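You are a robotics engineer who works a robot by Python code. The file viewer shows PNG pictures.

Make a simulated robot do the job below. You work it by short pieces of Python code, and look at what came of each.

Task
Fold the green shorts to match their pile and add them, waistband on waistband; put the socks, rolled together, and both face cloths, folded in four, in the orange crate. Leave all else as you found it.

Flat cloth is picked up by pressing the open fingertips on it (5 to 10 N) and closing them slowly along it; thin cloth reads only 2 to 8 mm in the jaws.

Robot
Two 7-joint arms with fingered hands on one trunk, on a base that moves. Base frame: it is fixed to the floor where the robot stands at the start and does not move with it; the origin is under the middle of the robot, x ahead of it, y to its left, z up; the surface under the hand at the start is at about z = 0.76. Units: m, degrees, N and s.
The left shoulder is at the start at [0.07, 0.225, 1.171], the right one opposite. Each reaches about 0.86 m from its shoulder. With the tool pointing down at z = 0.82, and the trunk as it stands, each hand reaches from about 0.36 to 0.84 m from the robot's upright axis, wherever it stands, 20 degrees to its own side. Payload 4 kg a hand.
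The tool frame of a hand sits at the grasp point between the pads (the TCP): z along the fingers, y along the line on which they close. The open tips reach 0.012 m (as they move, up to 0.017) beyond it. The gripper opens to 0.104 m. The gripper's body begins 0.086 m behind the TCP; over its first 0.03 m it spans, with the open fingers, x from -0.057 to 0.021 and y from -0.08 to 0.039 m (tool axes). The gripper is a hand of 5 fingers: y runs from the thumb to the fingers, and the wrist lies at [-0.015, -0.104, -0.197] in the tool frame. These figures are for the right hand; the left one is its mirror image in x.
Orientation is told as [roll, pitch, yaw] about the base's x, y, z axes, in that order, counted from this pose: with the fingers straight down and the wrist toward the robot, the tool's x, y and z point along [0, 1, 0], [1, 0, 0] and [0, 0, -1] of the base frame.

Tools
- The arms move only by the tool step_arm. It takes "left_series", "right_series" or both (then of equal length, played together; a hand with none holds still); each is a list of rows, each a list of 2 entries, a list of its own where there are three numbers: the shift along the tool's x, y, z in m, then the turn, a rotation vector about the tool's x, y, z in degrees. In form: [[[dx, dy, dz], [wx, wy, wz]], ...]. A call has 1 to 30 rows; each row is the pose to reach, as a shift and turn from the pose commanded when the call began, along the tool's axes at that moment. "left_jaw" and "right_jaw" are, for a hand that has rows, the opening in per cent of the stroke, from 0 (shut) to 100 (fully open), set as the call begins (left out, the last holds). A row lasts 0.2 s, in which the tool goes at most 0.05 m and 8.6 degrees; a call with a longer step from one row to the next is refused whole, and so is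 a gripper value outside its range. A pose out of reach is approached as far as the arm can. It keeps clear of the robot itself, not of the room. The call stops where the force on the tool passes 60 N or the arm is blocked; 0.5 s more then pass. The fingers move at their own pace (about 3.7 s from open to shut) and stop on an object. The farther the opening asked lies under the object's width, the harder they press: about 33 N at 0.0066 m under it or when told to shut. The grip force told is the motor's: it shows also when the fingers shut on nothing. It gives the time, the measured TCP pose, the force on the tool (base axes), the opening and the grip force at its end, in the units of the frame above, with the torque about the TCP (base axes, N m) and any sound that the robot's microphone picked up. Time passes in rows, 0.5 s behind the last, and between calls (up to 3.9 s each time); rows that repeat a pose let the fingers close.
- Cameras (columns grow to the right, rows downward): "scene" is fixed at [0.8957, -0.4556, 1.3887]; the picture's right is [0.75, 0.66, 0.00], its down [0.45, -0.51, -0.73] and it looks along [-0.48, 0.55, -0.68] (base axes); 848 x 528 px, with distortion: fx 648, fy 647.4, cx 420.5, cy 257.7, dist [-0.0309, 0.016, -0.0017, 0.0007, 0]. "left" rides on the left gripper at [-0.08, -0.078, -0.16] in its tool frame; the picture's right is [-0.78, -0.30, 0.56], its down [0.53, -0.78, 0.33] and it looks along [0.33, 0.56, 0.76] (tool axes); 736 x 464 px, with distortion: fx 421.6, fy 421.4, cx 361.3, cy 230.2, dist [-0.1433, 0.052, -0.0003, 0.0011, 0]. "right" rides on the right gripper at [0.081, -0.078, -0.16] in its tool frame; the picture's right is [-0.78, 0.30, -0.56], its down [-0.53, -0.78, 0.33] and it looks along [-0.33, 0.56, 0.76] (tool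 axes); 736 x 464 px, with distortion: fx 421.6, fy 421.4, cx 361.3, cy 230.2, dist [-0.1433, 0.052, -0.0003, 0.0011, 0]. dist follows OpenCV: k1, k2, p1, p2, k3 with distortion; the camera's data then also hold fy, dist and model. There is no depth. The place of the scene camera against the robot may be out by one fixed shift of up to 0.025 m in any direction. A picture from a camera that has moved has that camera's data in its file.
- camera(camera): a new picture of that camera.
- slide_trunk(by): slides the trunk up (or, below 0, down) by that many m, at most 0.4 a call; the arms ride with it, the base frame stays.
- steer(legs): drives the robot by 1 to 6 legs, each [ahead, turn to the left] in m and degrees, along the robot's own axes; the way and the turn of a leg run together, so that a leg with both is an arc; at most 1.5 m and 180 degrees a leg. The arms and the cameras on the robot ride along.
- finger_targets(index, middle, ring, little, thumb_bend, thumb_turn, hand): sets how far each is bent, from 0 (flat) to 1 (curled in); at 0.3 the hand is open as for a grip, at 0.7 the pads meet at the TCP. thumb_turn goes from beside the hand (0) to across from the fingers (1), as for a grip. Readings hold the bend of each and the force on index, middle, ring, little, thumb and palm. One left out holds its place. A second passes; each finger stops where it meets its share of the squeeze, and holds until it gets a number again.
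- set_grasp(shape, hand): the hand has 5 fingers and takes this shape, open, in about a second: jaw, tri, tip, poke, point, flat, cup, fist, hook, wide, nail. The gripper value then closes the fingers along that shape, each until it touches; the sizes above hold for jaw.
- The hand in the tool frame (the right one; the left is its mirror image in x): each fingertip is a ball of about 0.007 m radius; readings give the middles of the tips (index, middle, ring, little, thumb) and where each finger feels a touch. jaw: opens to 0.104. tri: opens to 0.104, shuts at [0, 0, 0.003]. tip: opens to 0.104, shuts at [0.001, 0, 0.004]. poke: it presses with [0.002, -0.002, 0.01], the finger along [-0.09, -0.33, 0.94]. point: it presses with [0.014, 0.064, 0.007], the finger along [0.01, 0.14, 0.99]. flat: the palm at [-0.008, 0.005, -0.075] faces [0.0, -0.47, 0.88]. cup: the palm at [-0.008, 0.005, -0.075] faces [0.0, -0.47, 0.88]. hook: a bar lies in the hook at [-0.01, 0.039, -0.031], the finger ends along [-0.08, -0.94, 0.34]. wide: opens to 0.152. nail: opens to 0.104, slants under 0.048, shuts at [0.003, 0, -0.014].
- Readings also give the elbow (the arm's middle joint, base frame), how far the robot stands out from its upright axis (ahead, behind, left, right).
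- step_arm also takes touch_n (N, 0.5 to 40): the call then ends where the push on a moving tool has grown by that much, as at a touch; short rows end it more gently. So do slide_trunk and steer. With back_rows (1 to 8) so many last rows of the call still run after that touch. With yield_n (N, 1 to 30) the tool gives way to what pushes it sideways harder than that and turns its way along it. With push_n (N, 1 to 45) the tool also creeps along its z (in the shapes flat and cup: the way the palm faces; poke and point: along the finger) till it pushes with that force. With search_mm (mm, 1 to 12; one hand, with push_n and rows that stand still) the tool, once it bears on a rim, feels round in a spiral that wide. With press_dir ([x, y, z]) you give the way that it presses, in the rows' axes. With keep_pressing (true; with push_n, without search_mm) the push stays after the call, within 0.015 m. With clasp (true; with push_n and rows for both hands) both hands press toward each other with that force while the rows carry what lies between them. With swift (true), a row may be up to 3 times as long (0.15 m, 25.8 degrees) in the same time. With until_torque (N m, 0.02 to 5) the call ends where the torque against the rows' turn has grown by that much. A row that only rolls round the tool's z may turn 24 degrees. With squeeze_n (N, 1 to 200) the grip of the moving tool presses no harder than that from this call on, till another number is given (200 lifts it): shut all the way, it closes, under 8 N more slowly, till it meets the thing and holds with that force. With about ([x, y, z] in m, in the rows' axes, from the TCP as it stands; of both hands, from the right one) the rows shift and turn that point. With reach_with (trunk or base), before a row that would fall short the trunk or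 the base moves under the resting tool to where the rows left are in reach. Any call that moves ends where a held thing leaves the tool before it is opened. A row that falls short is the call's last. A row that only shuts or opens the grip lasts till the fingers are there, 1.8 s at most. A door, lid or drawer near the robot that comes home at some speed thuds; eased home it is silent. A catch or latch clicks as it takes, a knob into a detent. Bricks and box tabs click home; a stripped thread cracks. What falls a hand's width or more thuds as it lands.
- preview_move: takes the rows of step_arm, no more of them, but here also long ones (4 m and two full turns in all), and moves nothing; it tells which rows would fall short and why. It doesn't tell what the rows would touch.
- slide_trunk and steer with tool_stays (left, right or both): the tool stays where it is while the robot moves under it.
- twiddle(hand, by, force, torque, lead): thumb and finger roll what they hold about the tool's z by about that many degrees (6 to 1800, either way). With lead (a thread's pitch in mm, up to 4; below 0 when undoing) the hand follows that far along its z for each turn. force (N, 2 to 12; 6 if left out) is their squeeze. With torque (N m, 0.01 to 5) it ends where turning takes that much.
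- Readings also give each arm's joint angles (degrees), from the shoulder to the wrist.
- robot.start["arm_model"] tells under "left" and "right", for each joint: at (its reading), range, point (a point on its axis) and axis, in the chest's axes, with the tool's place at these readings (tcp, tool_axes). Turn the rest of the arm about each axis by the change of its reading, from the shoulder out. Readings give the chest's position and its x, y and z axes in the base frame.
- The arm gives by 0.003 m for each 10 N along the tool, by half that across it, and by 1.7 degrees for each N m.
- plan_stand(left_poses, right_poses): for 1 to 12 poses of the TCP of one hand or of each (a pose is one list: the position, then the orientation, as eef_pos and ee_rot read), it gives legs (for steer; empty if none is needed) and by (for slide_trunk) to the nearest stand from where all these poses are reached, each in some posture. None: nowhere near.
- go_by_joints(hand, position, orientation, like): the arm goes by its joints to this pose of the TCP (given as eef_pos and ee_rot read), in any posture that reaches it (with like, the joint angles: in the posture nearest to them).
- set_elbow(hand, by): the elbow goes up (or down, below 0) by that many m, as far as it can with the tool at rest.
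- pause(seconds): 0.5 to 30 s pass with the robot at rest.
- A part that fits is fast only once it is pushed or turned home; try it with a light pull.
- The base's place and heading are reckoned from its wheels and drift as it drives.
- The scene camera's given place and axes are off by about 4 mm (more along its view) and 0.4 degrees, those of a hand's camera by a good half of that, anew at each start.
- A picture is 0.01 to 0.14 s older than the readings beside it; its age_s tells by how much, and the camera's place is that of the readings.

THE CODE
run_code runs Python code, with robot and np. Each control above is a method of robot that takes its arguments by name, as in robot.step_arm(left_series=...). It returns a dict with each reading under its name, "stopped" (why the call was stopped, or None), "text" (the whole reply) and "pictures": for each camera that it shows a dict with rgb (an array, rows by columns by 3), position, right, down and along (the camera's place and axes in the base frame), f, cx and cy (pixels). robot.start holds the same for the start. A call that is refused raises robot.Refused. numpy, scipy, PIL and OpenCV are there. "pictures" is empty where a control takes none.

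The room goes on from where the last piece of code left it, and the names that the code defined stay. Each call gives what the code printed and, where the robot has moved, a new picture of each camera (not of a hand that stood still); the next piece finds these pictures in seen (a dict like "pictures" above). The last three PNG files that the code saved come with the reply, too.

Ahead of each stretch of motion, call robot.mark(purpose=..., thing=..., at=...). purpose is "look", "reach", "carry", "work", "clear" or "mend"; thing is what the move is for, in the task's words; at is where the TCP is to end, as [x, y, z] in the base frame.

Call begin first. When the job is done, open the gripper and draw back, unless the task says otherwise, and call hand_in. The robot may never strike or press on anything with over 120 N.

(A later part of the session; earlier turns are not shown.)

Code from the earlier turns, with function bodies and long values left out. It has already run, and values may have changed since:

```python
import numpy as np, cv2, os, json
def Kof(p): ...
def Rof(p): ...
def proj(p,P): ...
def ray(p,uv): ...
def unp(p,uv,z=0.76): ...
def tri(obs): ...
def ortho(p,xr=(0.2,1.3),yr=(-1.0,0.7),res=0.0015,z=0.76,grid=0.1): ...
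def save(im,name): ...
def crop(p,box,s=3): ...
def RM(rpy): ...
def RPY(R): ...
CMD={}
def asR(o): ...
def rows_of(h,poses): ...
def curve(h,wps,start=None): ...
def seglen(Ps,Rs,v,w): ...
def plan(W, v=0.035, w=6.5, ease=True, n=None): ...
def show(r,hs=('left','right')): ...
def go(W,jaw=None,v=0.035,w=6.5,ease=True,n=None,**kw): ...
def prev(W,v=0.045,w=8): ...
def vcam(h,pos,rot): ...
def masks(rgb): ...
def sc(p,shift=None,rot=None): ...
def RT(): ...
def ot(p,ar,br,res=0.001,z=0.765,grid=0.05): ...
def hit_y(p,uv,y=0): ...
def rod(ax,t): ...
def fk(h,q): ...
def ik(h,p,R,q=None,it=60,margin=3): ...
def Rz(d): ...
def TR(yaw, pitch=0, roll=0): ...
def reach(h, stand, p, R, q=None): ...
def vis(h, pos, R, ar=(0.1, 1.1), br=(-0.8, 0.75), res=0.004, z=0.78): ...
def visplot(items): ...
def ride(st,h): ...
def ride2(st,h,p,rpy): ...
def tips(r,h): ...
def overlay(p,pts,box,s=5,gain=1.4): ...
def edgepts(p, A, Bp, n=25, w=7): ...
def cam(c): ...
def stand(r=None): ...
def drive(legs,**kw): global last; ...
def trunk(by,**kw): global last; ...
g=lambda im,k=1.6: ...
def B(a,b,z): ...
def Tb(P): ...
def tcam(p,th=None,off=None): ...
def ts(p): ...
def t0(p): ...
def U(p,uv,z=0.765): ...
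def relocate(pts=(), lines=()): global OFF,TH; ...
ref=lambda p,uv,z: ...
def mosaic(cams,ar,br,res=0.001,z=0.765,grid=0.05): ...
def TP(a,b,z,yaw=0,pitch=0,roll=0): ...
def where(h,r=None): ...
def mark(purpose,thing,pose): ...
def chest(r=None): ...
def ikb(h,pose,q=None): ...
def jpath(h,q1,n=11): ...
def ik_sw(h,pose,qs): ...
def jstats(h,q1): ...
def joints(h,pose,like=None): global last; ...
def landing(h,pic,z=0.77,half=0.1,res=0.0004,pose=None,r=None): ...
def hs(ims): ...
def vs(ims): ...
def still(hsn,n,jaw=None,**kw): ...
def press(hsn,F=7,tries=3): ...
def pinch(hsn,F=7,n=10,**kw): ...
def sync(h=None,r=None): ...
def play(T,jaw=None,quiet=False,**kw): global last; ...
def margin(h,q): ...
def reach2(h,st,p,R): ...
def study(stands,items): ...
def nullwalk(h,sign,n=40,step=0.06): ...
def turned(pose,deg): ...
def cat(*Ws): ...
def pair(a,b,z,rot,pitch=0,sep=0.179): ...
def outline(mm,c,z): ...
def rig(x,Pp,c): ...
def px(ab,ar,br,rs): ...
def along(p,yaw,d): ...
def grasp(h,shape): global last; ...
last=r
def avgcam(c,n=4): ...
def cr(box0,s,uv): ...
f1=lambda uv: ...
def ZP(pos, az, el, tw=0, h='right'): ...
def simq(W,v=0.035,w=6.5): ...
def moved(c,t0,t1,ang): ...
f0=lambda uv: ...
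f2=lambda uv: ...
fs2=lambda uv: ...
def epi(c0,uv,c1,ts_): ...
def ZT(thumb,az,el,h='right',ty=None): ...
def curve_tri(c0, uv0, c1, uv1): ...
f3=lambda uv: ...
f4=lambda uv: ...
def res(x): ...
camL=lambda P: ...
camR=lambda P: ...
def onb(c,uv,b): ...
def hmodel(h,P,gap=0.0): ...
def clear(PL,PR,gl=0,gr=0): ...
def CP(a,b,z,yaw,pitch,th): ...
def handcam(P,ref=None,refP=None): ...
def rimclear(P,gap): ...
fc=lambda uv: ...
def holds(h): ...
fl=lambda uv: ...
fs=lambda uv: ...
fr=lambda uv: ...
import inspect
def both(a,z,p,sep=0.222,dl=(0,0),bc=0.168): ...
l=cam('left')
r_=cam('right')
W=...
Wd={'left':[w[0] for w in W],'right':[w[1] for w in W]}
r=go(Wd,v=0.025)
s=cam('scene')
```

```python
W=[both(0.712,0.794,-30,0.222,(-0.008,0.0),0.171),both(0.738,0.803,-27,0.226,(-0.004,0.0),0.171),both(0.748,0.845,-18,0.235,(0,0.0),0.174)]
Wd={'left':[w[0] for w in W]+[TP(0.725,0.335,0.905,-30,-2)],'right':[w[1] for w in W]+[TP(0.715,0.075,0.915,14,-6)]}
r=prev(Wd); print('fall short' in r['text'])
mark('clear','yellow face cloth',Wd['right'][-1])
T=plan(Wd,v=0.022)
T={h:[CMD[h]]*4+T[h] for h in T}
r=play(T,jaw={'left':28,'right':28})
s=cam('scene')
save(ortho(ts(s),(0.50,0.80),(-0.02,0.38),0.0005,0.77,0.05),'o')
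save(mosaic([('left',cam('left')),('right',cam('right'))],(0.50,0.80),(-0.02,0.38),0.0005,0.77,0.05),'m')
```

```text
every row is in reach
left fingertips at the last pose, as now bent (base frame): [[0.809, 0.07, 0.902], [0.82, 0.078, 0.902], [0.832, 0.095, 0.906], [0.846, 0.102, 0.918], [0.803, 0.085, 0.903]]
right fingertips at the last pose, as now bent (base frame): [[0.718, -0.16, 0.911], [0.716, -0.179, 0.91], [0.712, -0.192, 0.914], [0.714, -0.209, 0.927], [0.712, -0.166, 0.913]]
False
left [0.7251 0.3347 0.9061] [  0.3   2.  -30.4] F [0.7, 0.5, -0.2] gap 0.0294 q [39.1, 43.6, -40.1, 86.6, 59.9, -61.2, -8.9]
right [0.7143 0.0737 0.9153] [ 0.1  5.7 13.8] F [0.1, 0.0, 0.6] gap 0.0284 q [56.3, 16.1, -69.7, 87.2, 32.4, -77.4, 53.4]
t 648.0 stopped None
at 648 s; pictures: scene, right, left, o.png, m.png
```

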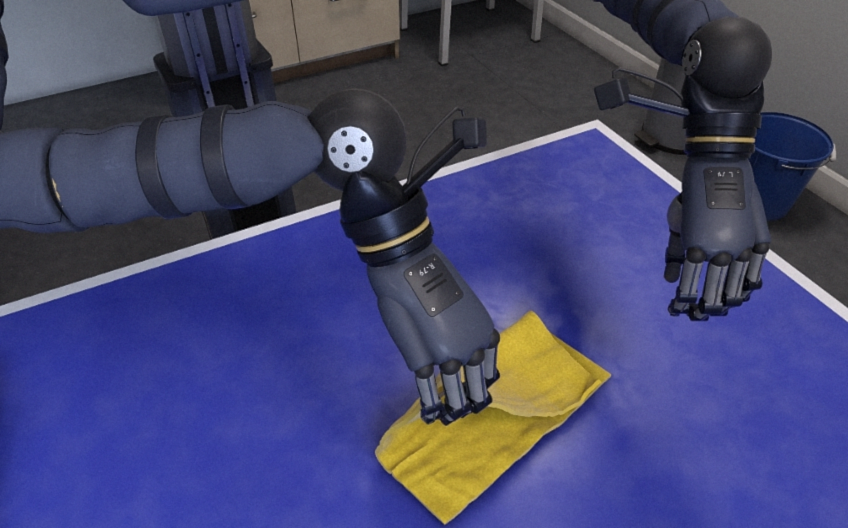

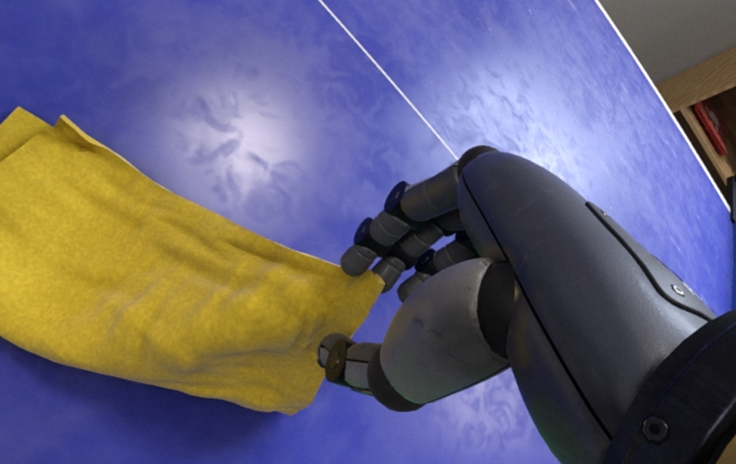

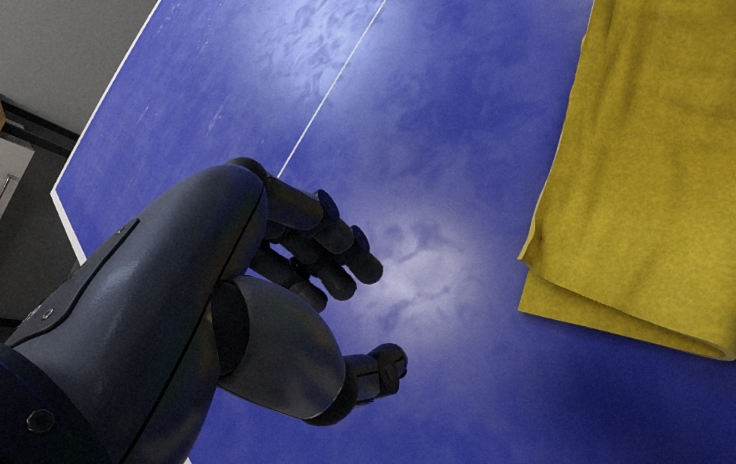

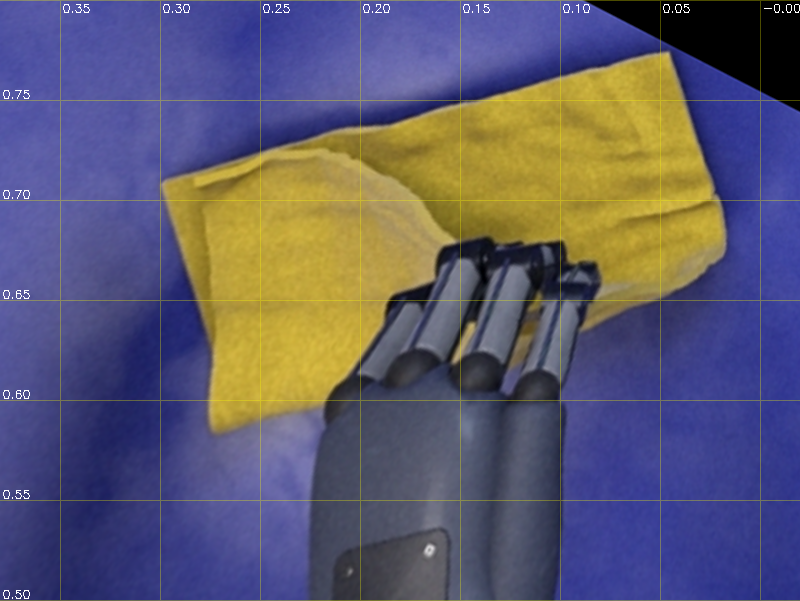

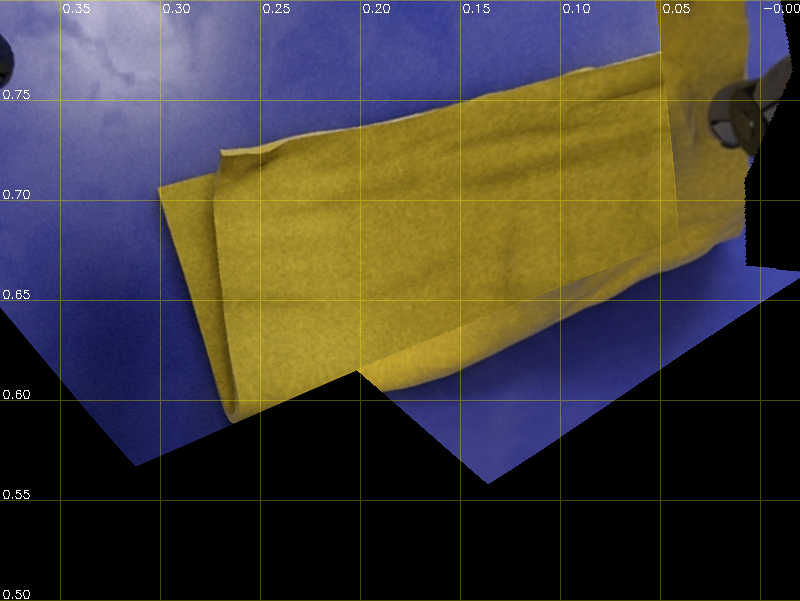

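```python
s=cam('scene'); rr=cam('right'); ll=cam('left')
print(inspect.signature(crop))
def zoom(im,box,k): return cv2.resize(np.ascontiguousarray(im[box[1]:box[3],box[0]:box[2]]),None,fx=k,fy=k,interpolation=cv2.INTER_CUBIC)
save(g(zoom(rr['rgb'],(280,190,460,400),4),1.4),'r')
save(g(zoom(s['rgb'],(360,290,630,528),3.5),1.3),'s')
print(last['text'])
```

```text
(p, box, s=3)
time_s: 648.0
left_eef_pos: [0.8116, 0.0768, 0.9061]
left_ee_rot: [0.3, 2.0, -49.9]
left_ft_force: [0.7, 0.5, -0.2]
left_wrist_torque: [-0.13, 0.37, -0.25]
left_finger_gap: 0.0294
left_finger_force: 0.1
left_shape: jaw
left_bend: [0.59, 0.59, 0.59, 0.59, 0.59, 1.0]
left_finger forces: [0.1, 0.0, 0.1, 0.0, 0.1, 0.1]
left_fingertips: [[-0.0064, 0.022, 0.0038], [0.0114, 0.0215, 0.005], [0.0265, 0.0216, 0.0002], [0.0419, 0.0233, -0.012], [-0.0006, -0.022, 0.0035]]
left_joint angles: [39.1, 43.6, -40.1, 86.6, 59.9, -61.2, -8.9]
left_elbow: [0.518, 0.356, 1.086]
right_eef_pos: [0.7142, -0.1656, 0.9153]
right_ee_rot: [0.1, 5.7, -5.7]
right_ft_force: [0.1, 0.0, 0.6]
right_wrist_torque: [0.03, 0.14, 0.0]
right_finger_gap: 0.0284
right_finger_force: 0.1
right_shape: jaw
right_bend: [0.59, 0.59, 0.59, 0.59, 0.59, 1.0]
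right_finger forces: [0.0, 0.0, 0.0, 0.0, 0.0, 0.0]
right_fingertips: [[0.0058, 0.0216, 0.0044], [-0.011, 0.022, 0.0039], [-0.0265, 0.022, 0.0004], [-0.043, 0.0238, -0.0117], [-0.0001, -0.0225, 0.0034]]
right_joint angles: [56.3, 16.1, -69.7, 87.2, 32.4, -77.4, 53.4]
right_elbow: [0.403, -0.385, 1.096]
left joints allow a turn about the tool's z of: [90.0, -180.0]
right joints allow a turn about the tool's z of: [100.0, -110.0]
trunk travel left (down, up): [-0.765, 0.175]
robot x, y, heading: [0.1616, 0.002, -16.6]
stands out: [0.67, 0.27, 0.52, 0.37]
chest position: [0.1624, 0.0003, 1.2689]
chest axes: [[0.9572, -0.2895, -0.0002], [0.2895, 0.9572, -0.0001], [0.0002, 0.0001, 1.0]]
at 648 s; pictures: r.png, s.png
```

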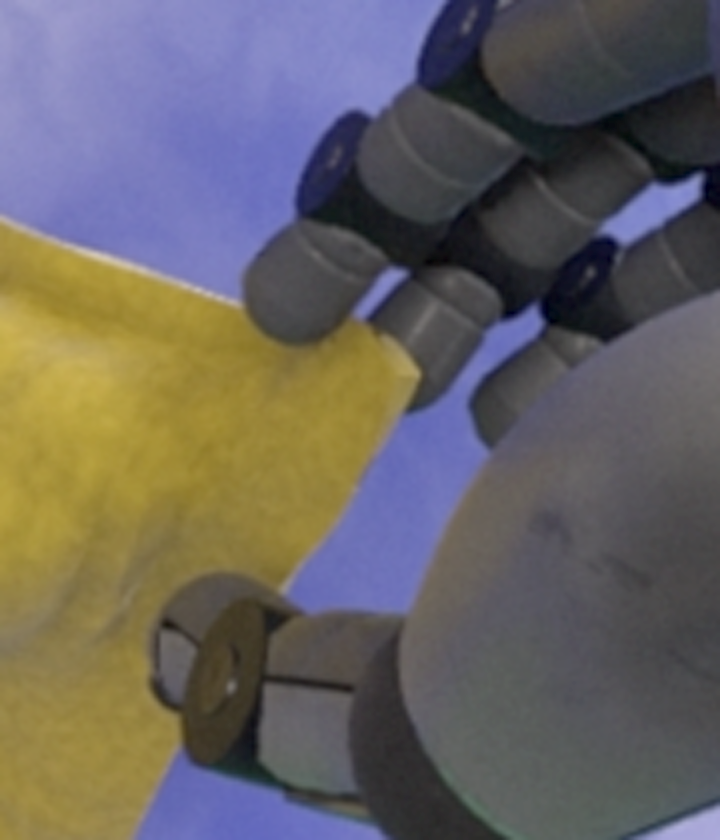

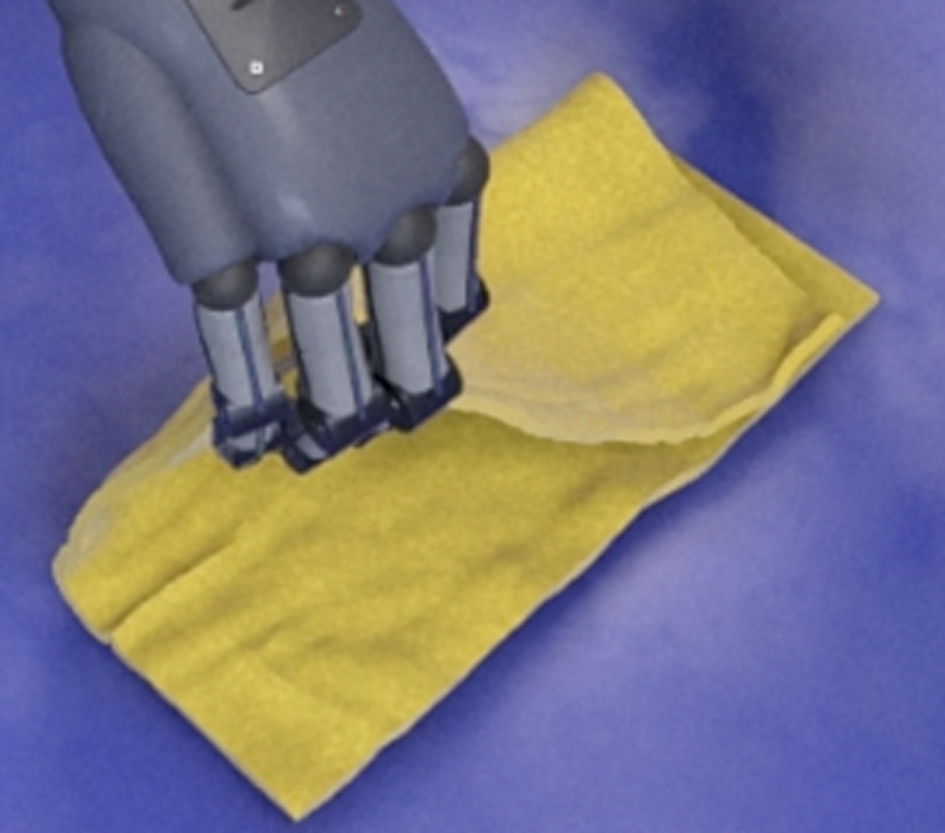

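```python
save(g(zoom(ll['rgb'],(490,170,736,380),4),1.4),'l')
save(g(zoom(rr['rgb'],(0,80,200,220),4),1.2),'r')
```

```text
at 648 s; pictures: l.png, r.png
```

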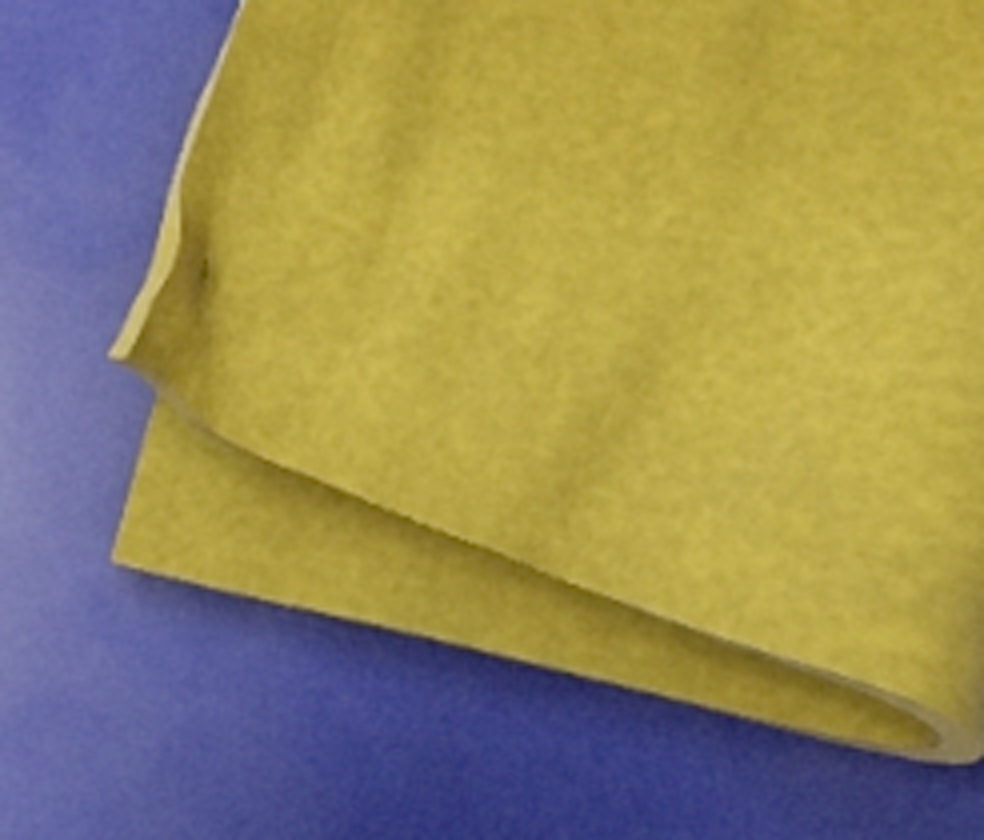

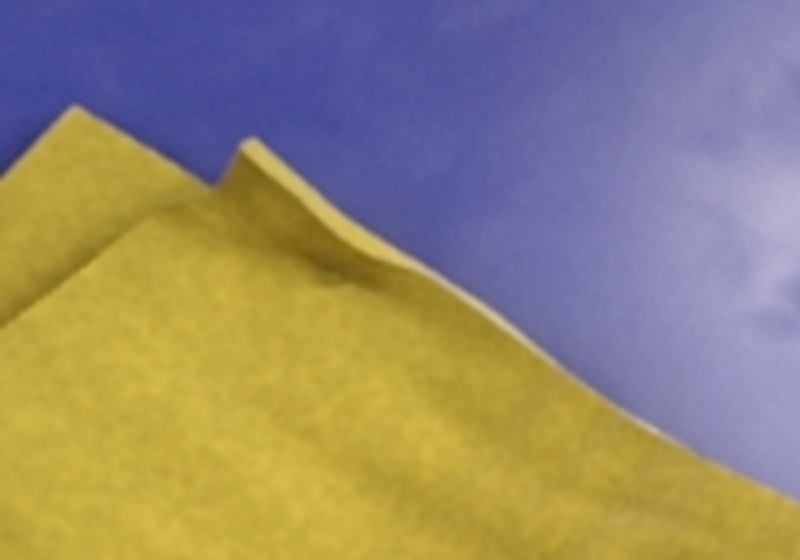

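```python
S,L_,R_=ts(s),tcam(ll),tcam(rr)
def c3(b,k,uv): return (b[0]+(uv[0]+.5)/k-.5,b[1]+(uv[1]+.5)/k-.5)
fs=lambda uv:c3((360,290),3.5,uv); fl=lambda uv:c3((490,170),4,uv); fr=lambda uv:c3((0,80),4,uv)
print('top-left',tri([(S,fs((836,317))),(L_,fl((118,355))),(R_,fr((248,140)))]))
print('bot-left',tri([(S,fs((878,297))),(L_,fl((114,559))),(R_,fr((75,104)))]))
print('dimple',tri([(L_,fl((205,270))),(R_,fr((335,280)))]))
print('lip base at side',tri([(L_,fl((205,425))),(R_,fr((200,192)))]))
print('hem 3cm',tri([(S,fs((778,380))),(L_,fl((172,240))),(R_,fr((375,250)))]))
print('crease-left',tri([(S,fs((597,73))),(L_,fl((965,748)))]))
print('bot-right',unp(S,fs((297,819)),0.765))
print('held corner ray',unp(R_,(383,284),0.915))
print(Tb(tips(last,'right')))
```

```text
top-left (array([0.7185, 0.2706, 0.789 ]), [0.0008, 0.0013, 0.0018])
bot-left (array([0.7079, 0.3006, 0.7677]), [0.0004, 0.0014, 0.0017])
dimple (array([0.7177, 0.2492, 0.7732]), [0.0008, 0.0008])
lip base at side (array([0.7078, 0.2735, 0.7739]), [0.0046, 0.0046])
hem 3cm (array([0.724 , 0.2471, 0.7781]), [0.0016, 0.0011, 0.0019])
crease-left (array([0.592 , 0.2653, 0.782 ]), [0.0003, 0.0003])
bot-right [[0.7722 0.0473 0.765 ]]
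held corner ray [[0.7343 0.0694 0.915 ]]
[[0.7334 0.0844 0.9088]
 [0.7378 0.0682 0.9092]
 [0.7419 0.0532 0.9127]
 [0.7487 0.0379 0.9245]
 [0.6923 0.0682 0.9142]]
at 648 s; pictures: none, as the robot has not moved
```

```python
CLf=np.array([0.708,0.3006]); uu=np.array([0.246,-0.969]); nn=np.array([-0.969,-0.246])
def cf(u,n): return CLf+u*uu+n*nn
def RC(u,n,z,yaw,pitch):
    # right-hand pose with the wedged corner at that place
    p,R=TP(*cf(u,n),z,yaw,pitch); return (p-R@np.array([-0.004,0.024,0.002]),R)
PL0=TP(0.716,0.259,0.782,-6,0)
print(clear(PL0,CMD['right'],0.03,0.03))
WR=[RC(0.245,0.075,0.878,20,-6),RC(0.255,0.050,0.845,20,-6),RC(0.259,0.004,0.786,20,-2)]
WL=[TP(*cf(0.030,0.025),0.812,-8,-5),TP(*cf(0.016,0.022),0.808,-8,-10),TP(*cf(0.012,0.008),0.788,-8,-15)]
for a,b in zip(WL,WR): print(clear(a,b,0,0.03),Tb(a[0]).round(3),Tb(b[0]).round(3))
print(prev({'left':[TP(0.718,0.268,0.83,-10,0),PL0]})['text'][:200])
print(prev({'left':WL,'right':WR})['text'][:200])
```

```text
((np.float64(0.092), 'cam', 'th1'), (np.float64(0.77), 'i'), (np.float64(0.901), 'i'))
((np.float64(0.069), 'cam', 'cam'), (np.float64(0.799), 'i'), (np.float64(0.868), 'i')) [0.691 0.265 0.812] [0.672 0.04  0.882]
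((np.float64(0.065), 'cam', 'cam'), (np.float64(0.795), 'i'), (np.float64(0.835), 'i')) [0.691 0.28  0.808] [0.699 0.037 0.849]
((np.float64(0.061), 'cam', 'cam'), (np.float64(0.774), 'i'), (np.float64(0.776), 'i')) [0.703 0.287 0.788] [0.744 0.044 0.789]
every row is in reach
left fingertips at the last pose, as now bent (base frame): [[0.795, -0.007, 0.778], [0.802, 0.008, 0.778], [0.809, 0.023, 0.782], [0.818, 0.036, 0.794], [0.758, 0.017, 0.779]]
every row is in reach
left fingertips at the last pose, as now bent (base frame): [[0.795, -0.007, 0.778], [0.802, 0.008, 0.778], [0.809, 0.023, 0.782], [0.818, 0.036, 0.794], [0.758, 0.017, 0.779]]
every row is in reach
left fingertips at the last pose, as now bent (base frame): [[0.79, 0.024, 0.778], [0.798, 0.039, 0.778], [0.806, 0.052, 0.782], [0.818, 0.064, 0.793], [0.755, 0.048, 0.791]]
right fingertips at the last pose, as now bent (base frame): [[0.754, -0.197, 0.784], [0.754, -0.214, 0.784], [0.755, -0.23, 0.787], [0.758, -0.246, 0.8], [0.71, -0.204, 0.786]]
every row is in reach
left fingertips at the last pose, as now bent (base frame): [[0.79, 0.024, 0.778], [0.798, 0.039, 0.778], [0.806, 0.052, 0.782], [0.818, 0.064, 0.793], [0.755, 0.048, 0.791]]
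rig
at 648 s; pictures: scene
```

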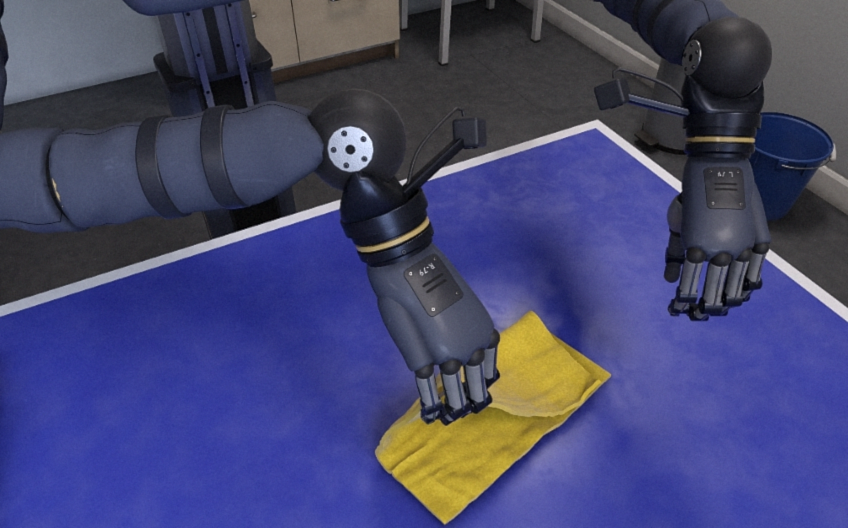

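```python
PL0=TP(0.716,0.259,0.783,0,0)
print(clear(PL0,CMD['right'],0.03,0.03))
mark('mend','yellow face cloth',PL0)
r=go({'left':[TP(0.717,0.266,0.825,-3,0),PL0]},v=0.022)
ll=cam('left'); rr=cam('right'); s=cam('scene')
save(g(zoom(ll['rgb'],(290,200,500,420),4),1.5),'l')
save(g(zoom(s['rgb'],(500,280,700,450),4),1.3),'s')
```

```text
((np.float64(0.081), 'cam', 'th1'), (np.float64(0.771), 'i'), (np.float64(0.901), 'i'))
left [0.7163 0.2582 0.783 ] [-0.2  0.3  0. ] F [0.4, 1.1, 0.9] gap 0.0294 q [26.9, 27.3, -42.9, 83.1, 16.4, -56.6, 37.3]
t 650.7 stopped None
at 651 s; pictures: scene, left, l.png, s.png
```

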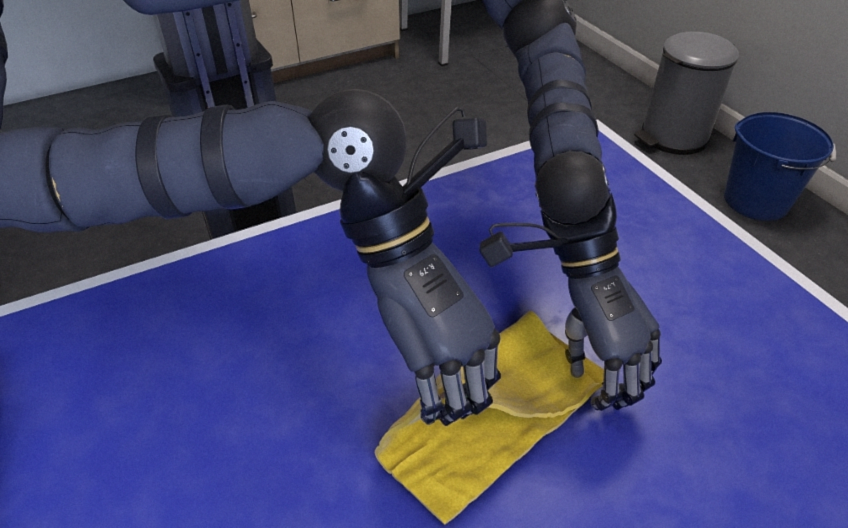

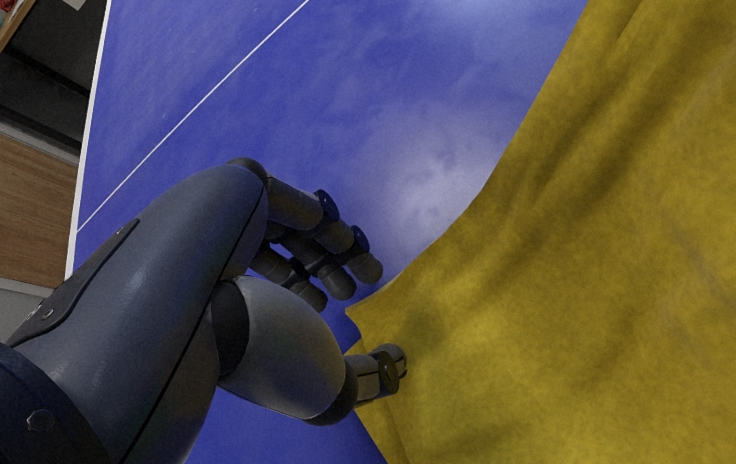

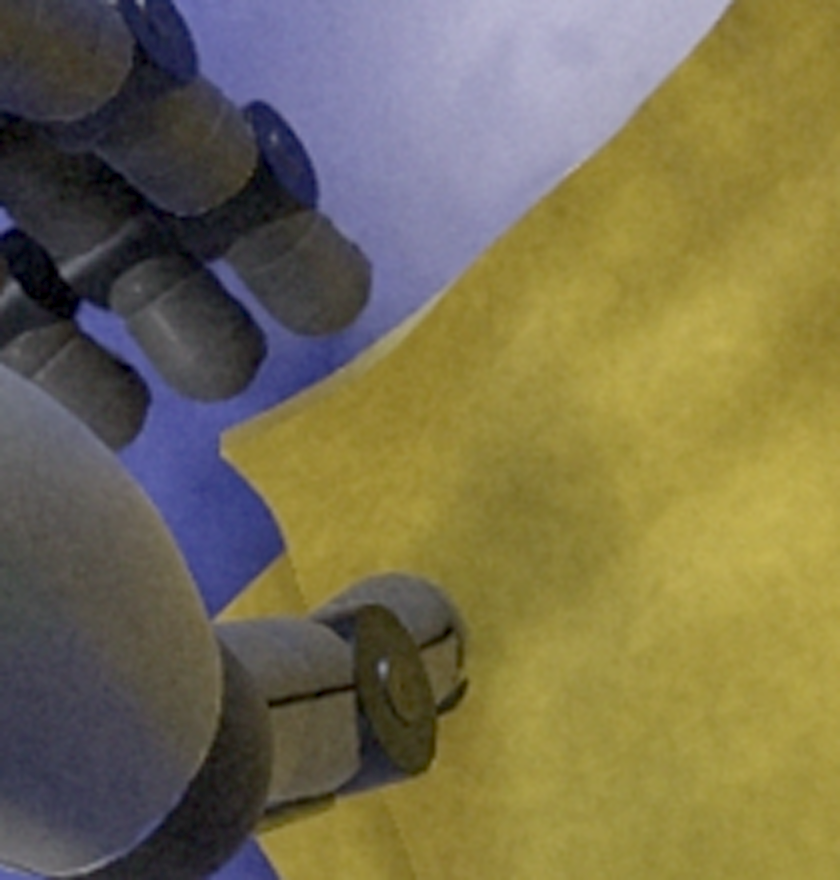

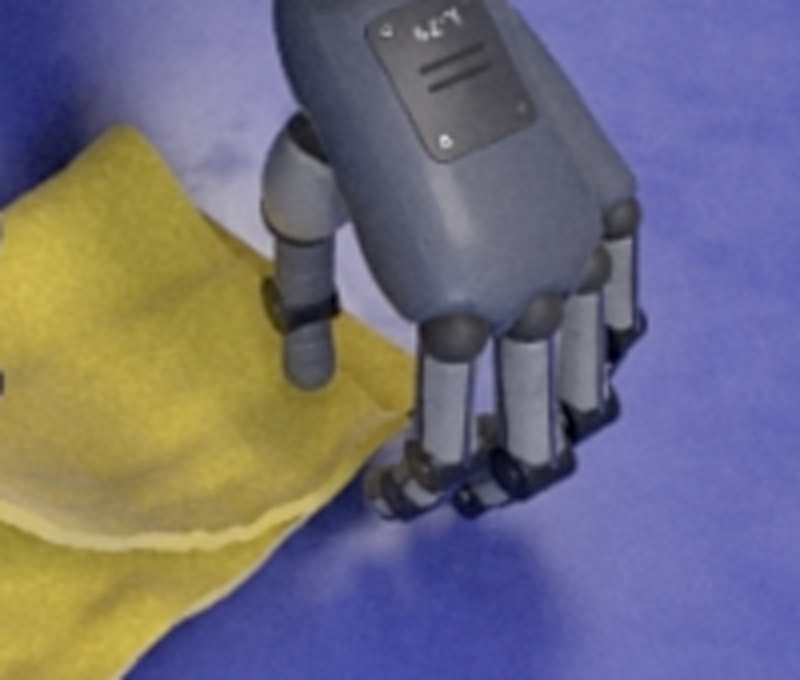

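```python
P1=TP(0.713,0.258,0.779,0,0)
T={'left':plan({'left':[P1]},n=2,ease=False)['left']+[P1]*5}
r=play(T,jaw={'left':0})
holds('left')
ll=cam('left'); s=cam('scene')
save(g(zoom(ll['rgb'],(290,200,500,420),4),1.5),'l')
save(g(zoom(s['rgb'],(500,280,700,450),4),1.3),'s')
```

```text
left [0.713  0.258  0.7795] [-0.  -0.4  0. ] F [0.5, 0.4, 2.0] gap 0.0 q [26.0, 27.4, -42.9, 83.6, 15.1, -55.8, 38.0]
t 652.6 stopped None
left holds [[-0.0087, 0.0048, 0.0048], [0.0105, 0.0027, 0.004], [0.0271, -0.0001, 0.0007], [0.0421, 0.0006, -0.0119], [0.0011, -0.0065, 0.0037]]
at 653 s; pictures: scene, left, l.png, s.png
```

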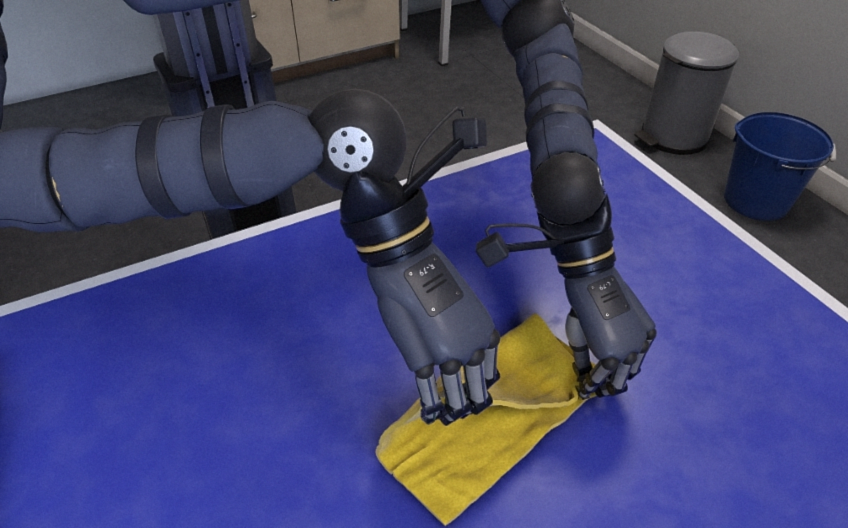

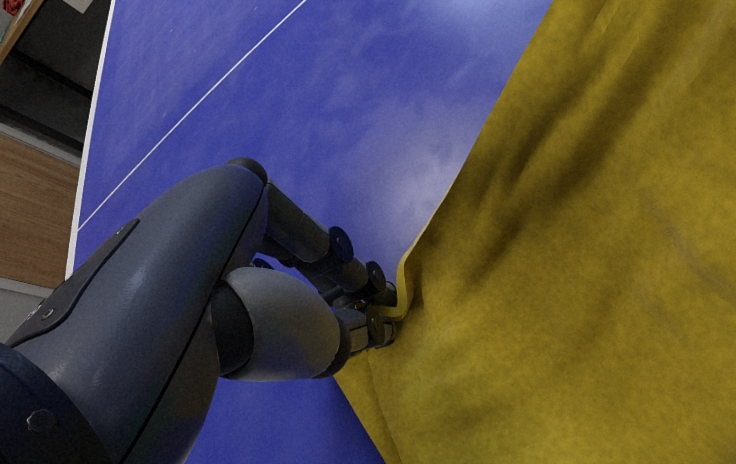

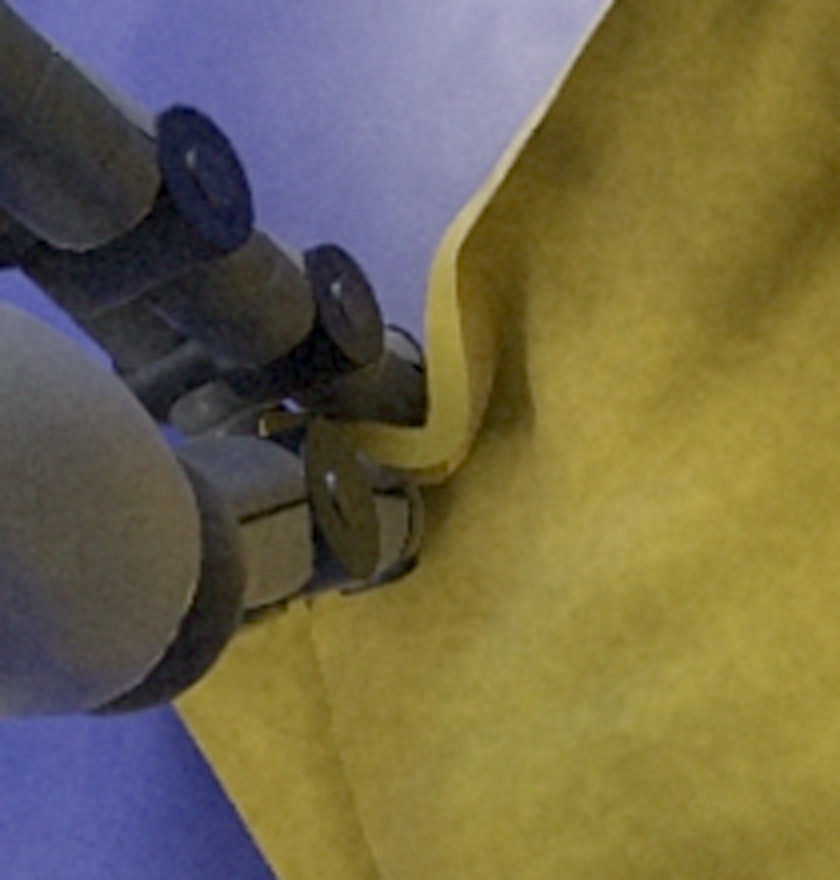

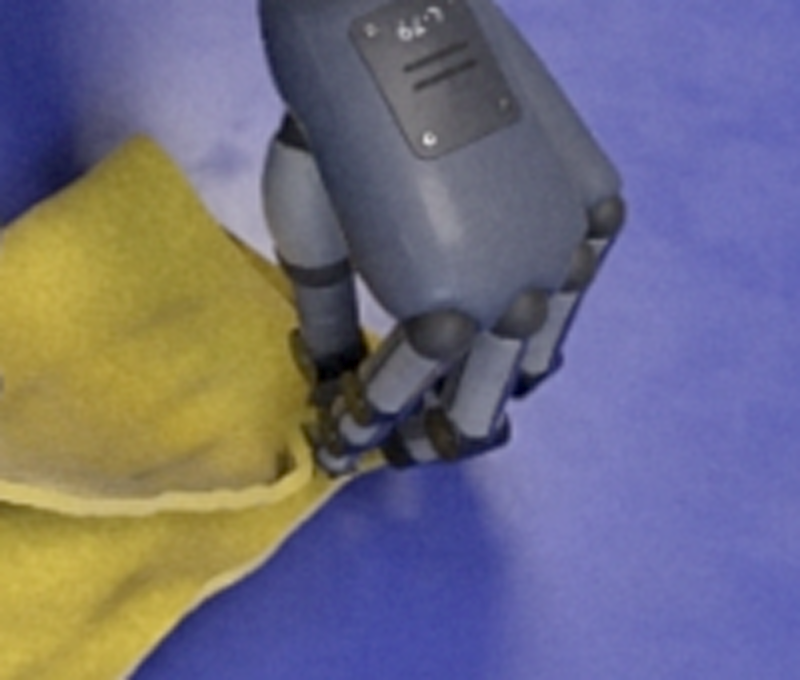

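```python
WR=[RC(0.245,0.078,0.878,20,-6),RC(0.253,0.055,0.845,20,-6),RC(0.258,0.006,0.790,20,-2)]
WL=[TP(*cf(0.024,0.045),0.825,0,-5),TP(*cf(0.017,0.036),0.818,0,-10),TP(*cf(0.015,0.008),0.788,0,-15)]
for a,b in zip(WL,WR): print(clear(a,b,0,0.03))
mark('mend','yellow face cloth',WR[-1])
r=go({'left':WL,'right':WR},v=0.016)
holds('left')
s=cam('scene')
save(ortho(ts(s),(0.53,0.83),(-0.04,0.36),0.0005,0.77,0.05),'o')
```

```text
((np.float64(0.054), 'cam', 'cam'), (np.float64(0.812), 'i'), (np.float64(0.868), 'i'))
((np.float64(0.051), 'cam', 'cam'), (np.float64(0.805), 'i'), (np.float64(0.835), 'i'))
((np.float64(0.054), 'cam', 'cam'), (np.float64(0.774), 'i'), (np.float64(0.78), 'i'))
left [0.7044 0.2839 0.7875] [ 0.1 14.9  0. ] F [0.0, -2.2, 1.7] gap 0.0 q [33.4, 27.0, -41.9, 76.3, 30.4, -68.9, 27.4]
right [0.7422 0.0451 0.792 ] [-0.1  2.3 20.3] F [0.7, -1.0, -0.8] gap 0.03 q [48.5, 16.4, -73.3, 70.4, 27.8, -52.4, 44.0]
t 656.2 stopped None
left holds [[-0.0087, 0.0048, 0.0048], [0.0077, 0.0031, 0.0039], [0.0271, -0.0001, 0.0007], [0.0421, 0.0006, -0.0119], [0.0002, -0.0063, 0.0043]]
at 656 s; pictures: scene, right, left, o.png
```

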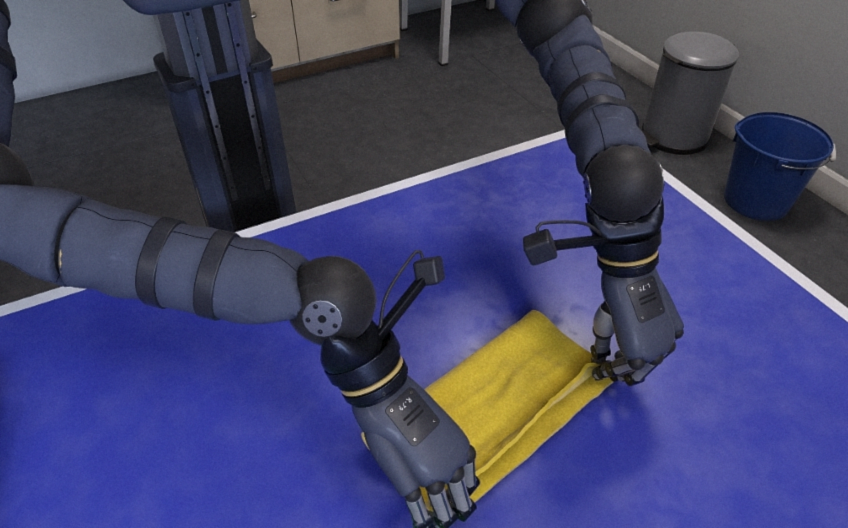

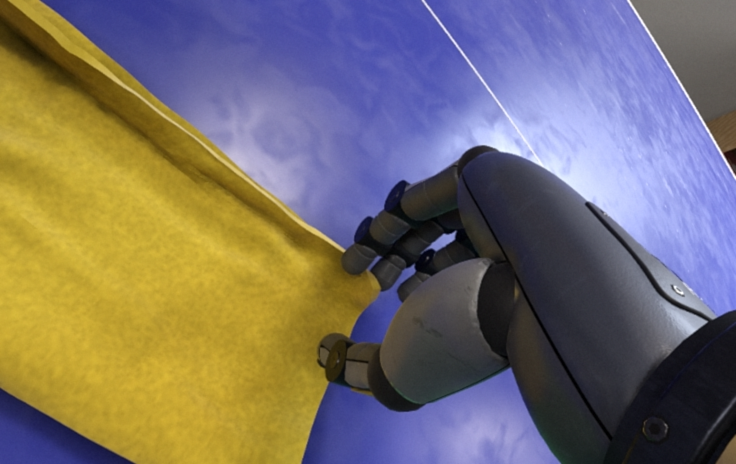

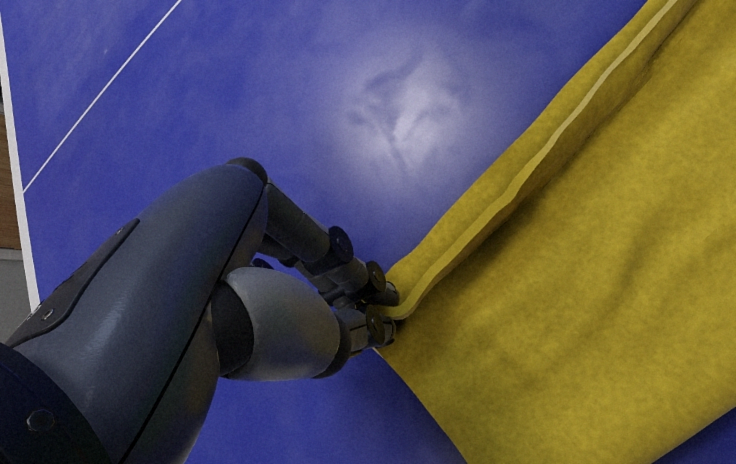

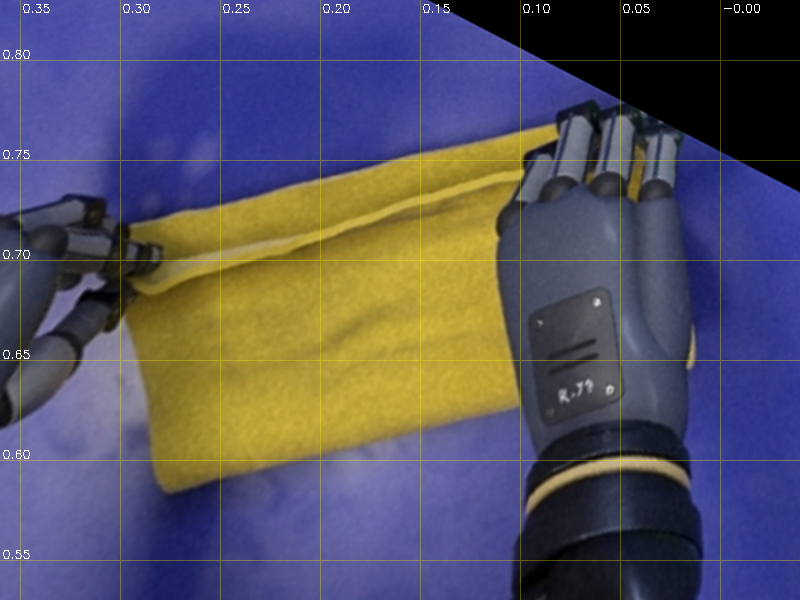

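```python
mark('mend','yellow face cloth',CMD['right'])
last=robot.finger_targets(index=0.42,middle=0.65,hand='right')
print(last['right_fingertips'],last['right_bend'])
rr=cam('right'); save(g(zoom(rr['rgb'],(260,160,460,400),4),1.3),'r')
```

```text
[[0.0066, 0.0427, 0.0028], [-0.0115, 0.0136, 0.004], [-0.0265, 0.022, 0.0004], [-0.043, 0.0238, -0.0117], [-0.0001, -0.0225, 0.0034]] [0.42, 0.65, 0.59, 0.59, 0.58, 1.0]
at 657 s; pictures: scene, right, r.png
```

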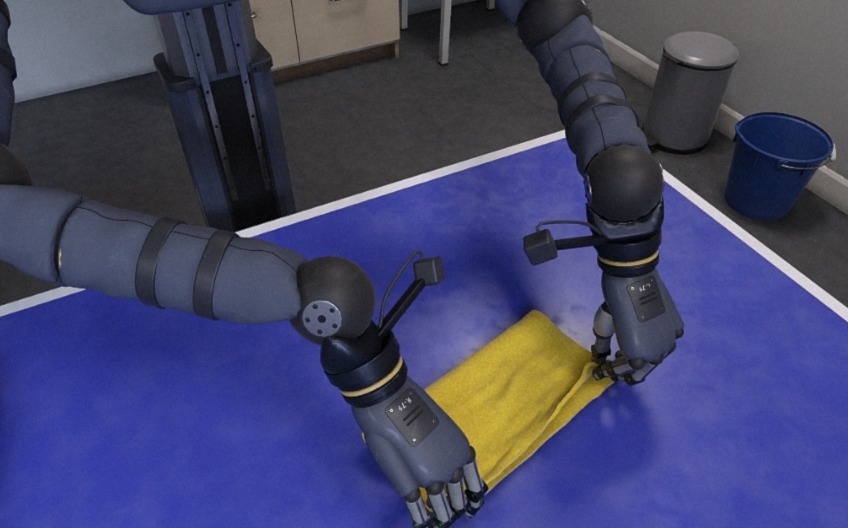

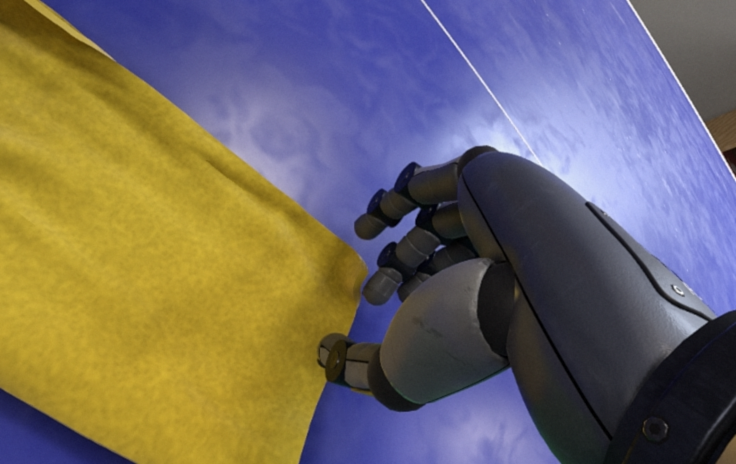

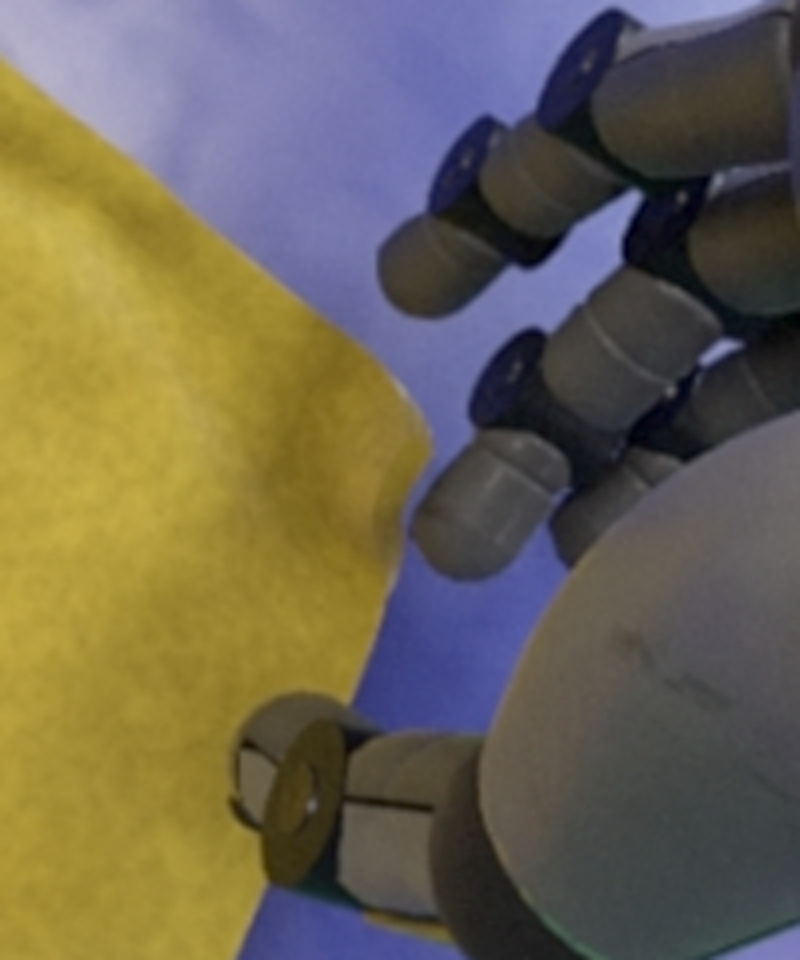

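```python
WL=[TP(0.722,0.288,0.789,0,-15),TP(0.735,0.296,0.805,-3,-12),TP(0.738,0.305,0.835,-8,-8)]
Rr=CMD['right']
WR=[TP(0.742,0.044,0.812,20,-2),TP(0.735,0.046,0.845,20,-1),TP(0.715,0.055,0.885,20,0)]
mark('clear','yellow face cloth',WL[-1])
T=plan({'left':WL,'right':WR},v=0.018)
T={h:[CMD[h]]*4+T[h] for h in T}
r=play(T,jaw={'left':30})
s=cam('scene')
save(ortho(ts(s),(0.53,0.83),(-0.04,0.36),0.0005,0.77,0.05),'o')
save(mosaic([('left',cam('left')),('right',cam('right'))],(0.53,0.83),(-0.04,0.36),0.0005,0.77,0.05),'m')
```

```text
left [0.7388 0.306  0.8352] [-0.3  8.2 -7.9] F [0.2, 0.0, -0.8] gap 0.0324 q [36.3, 30.7, -39.6, 78.1, 36.4, -64.8, 16.6]
right [0.7151 0.0543 0.8858] [-0.2 -0.2 19.8] F [0.8, -1.8, 1.6] gap 0.0516 q [51.9, 21.7, -71.2, 90.6, 27.1, -67.1, 50.2]
t 660.6 stopped None
at 661 s; pictures: scene, right, left, o.png, m.png
```

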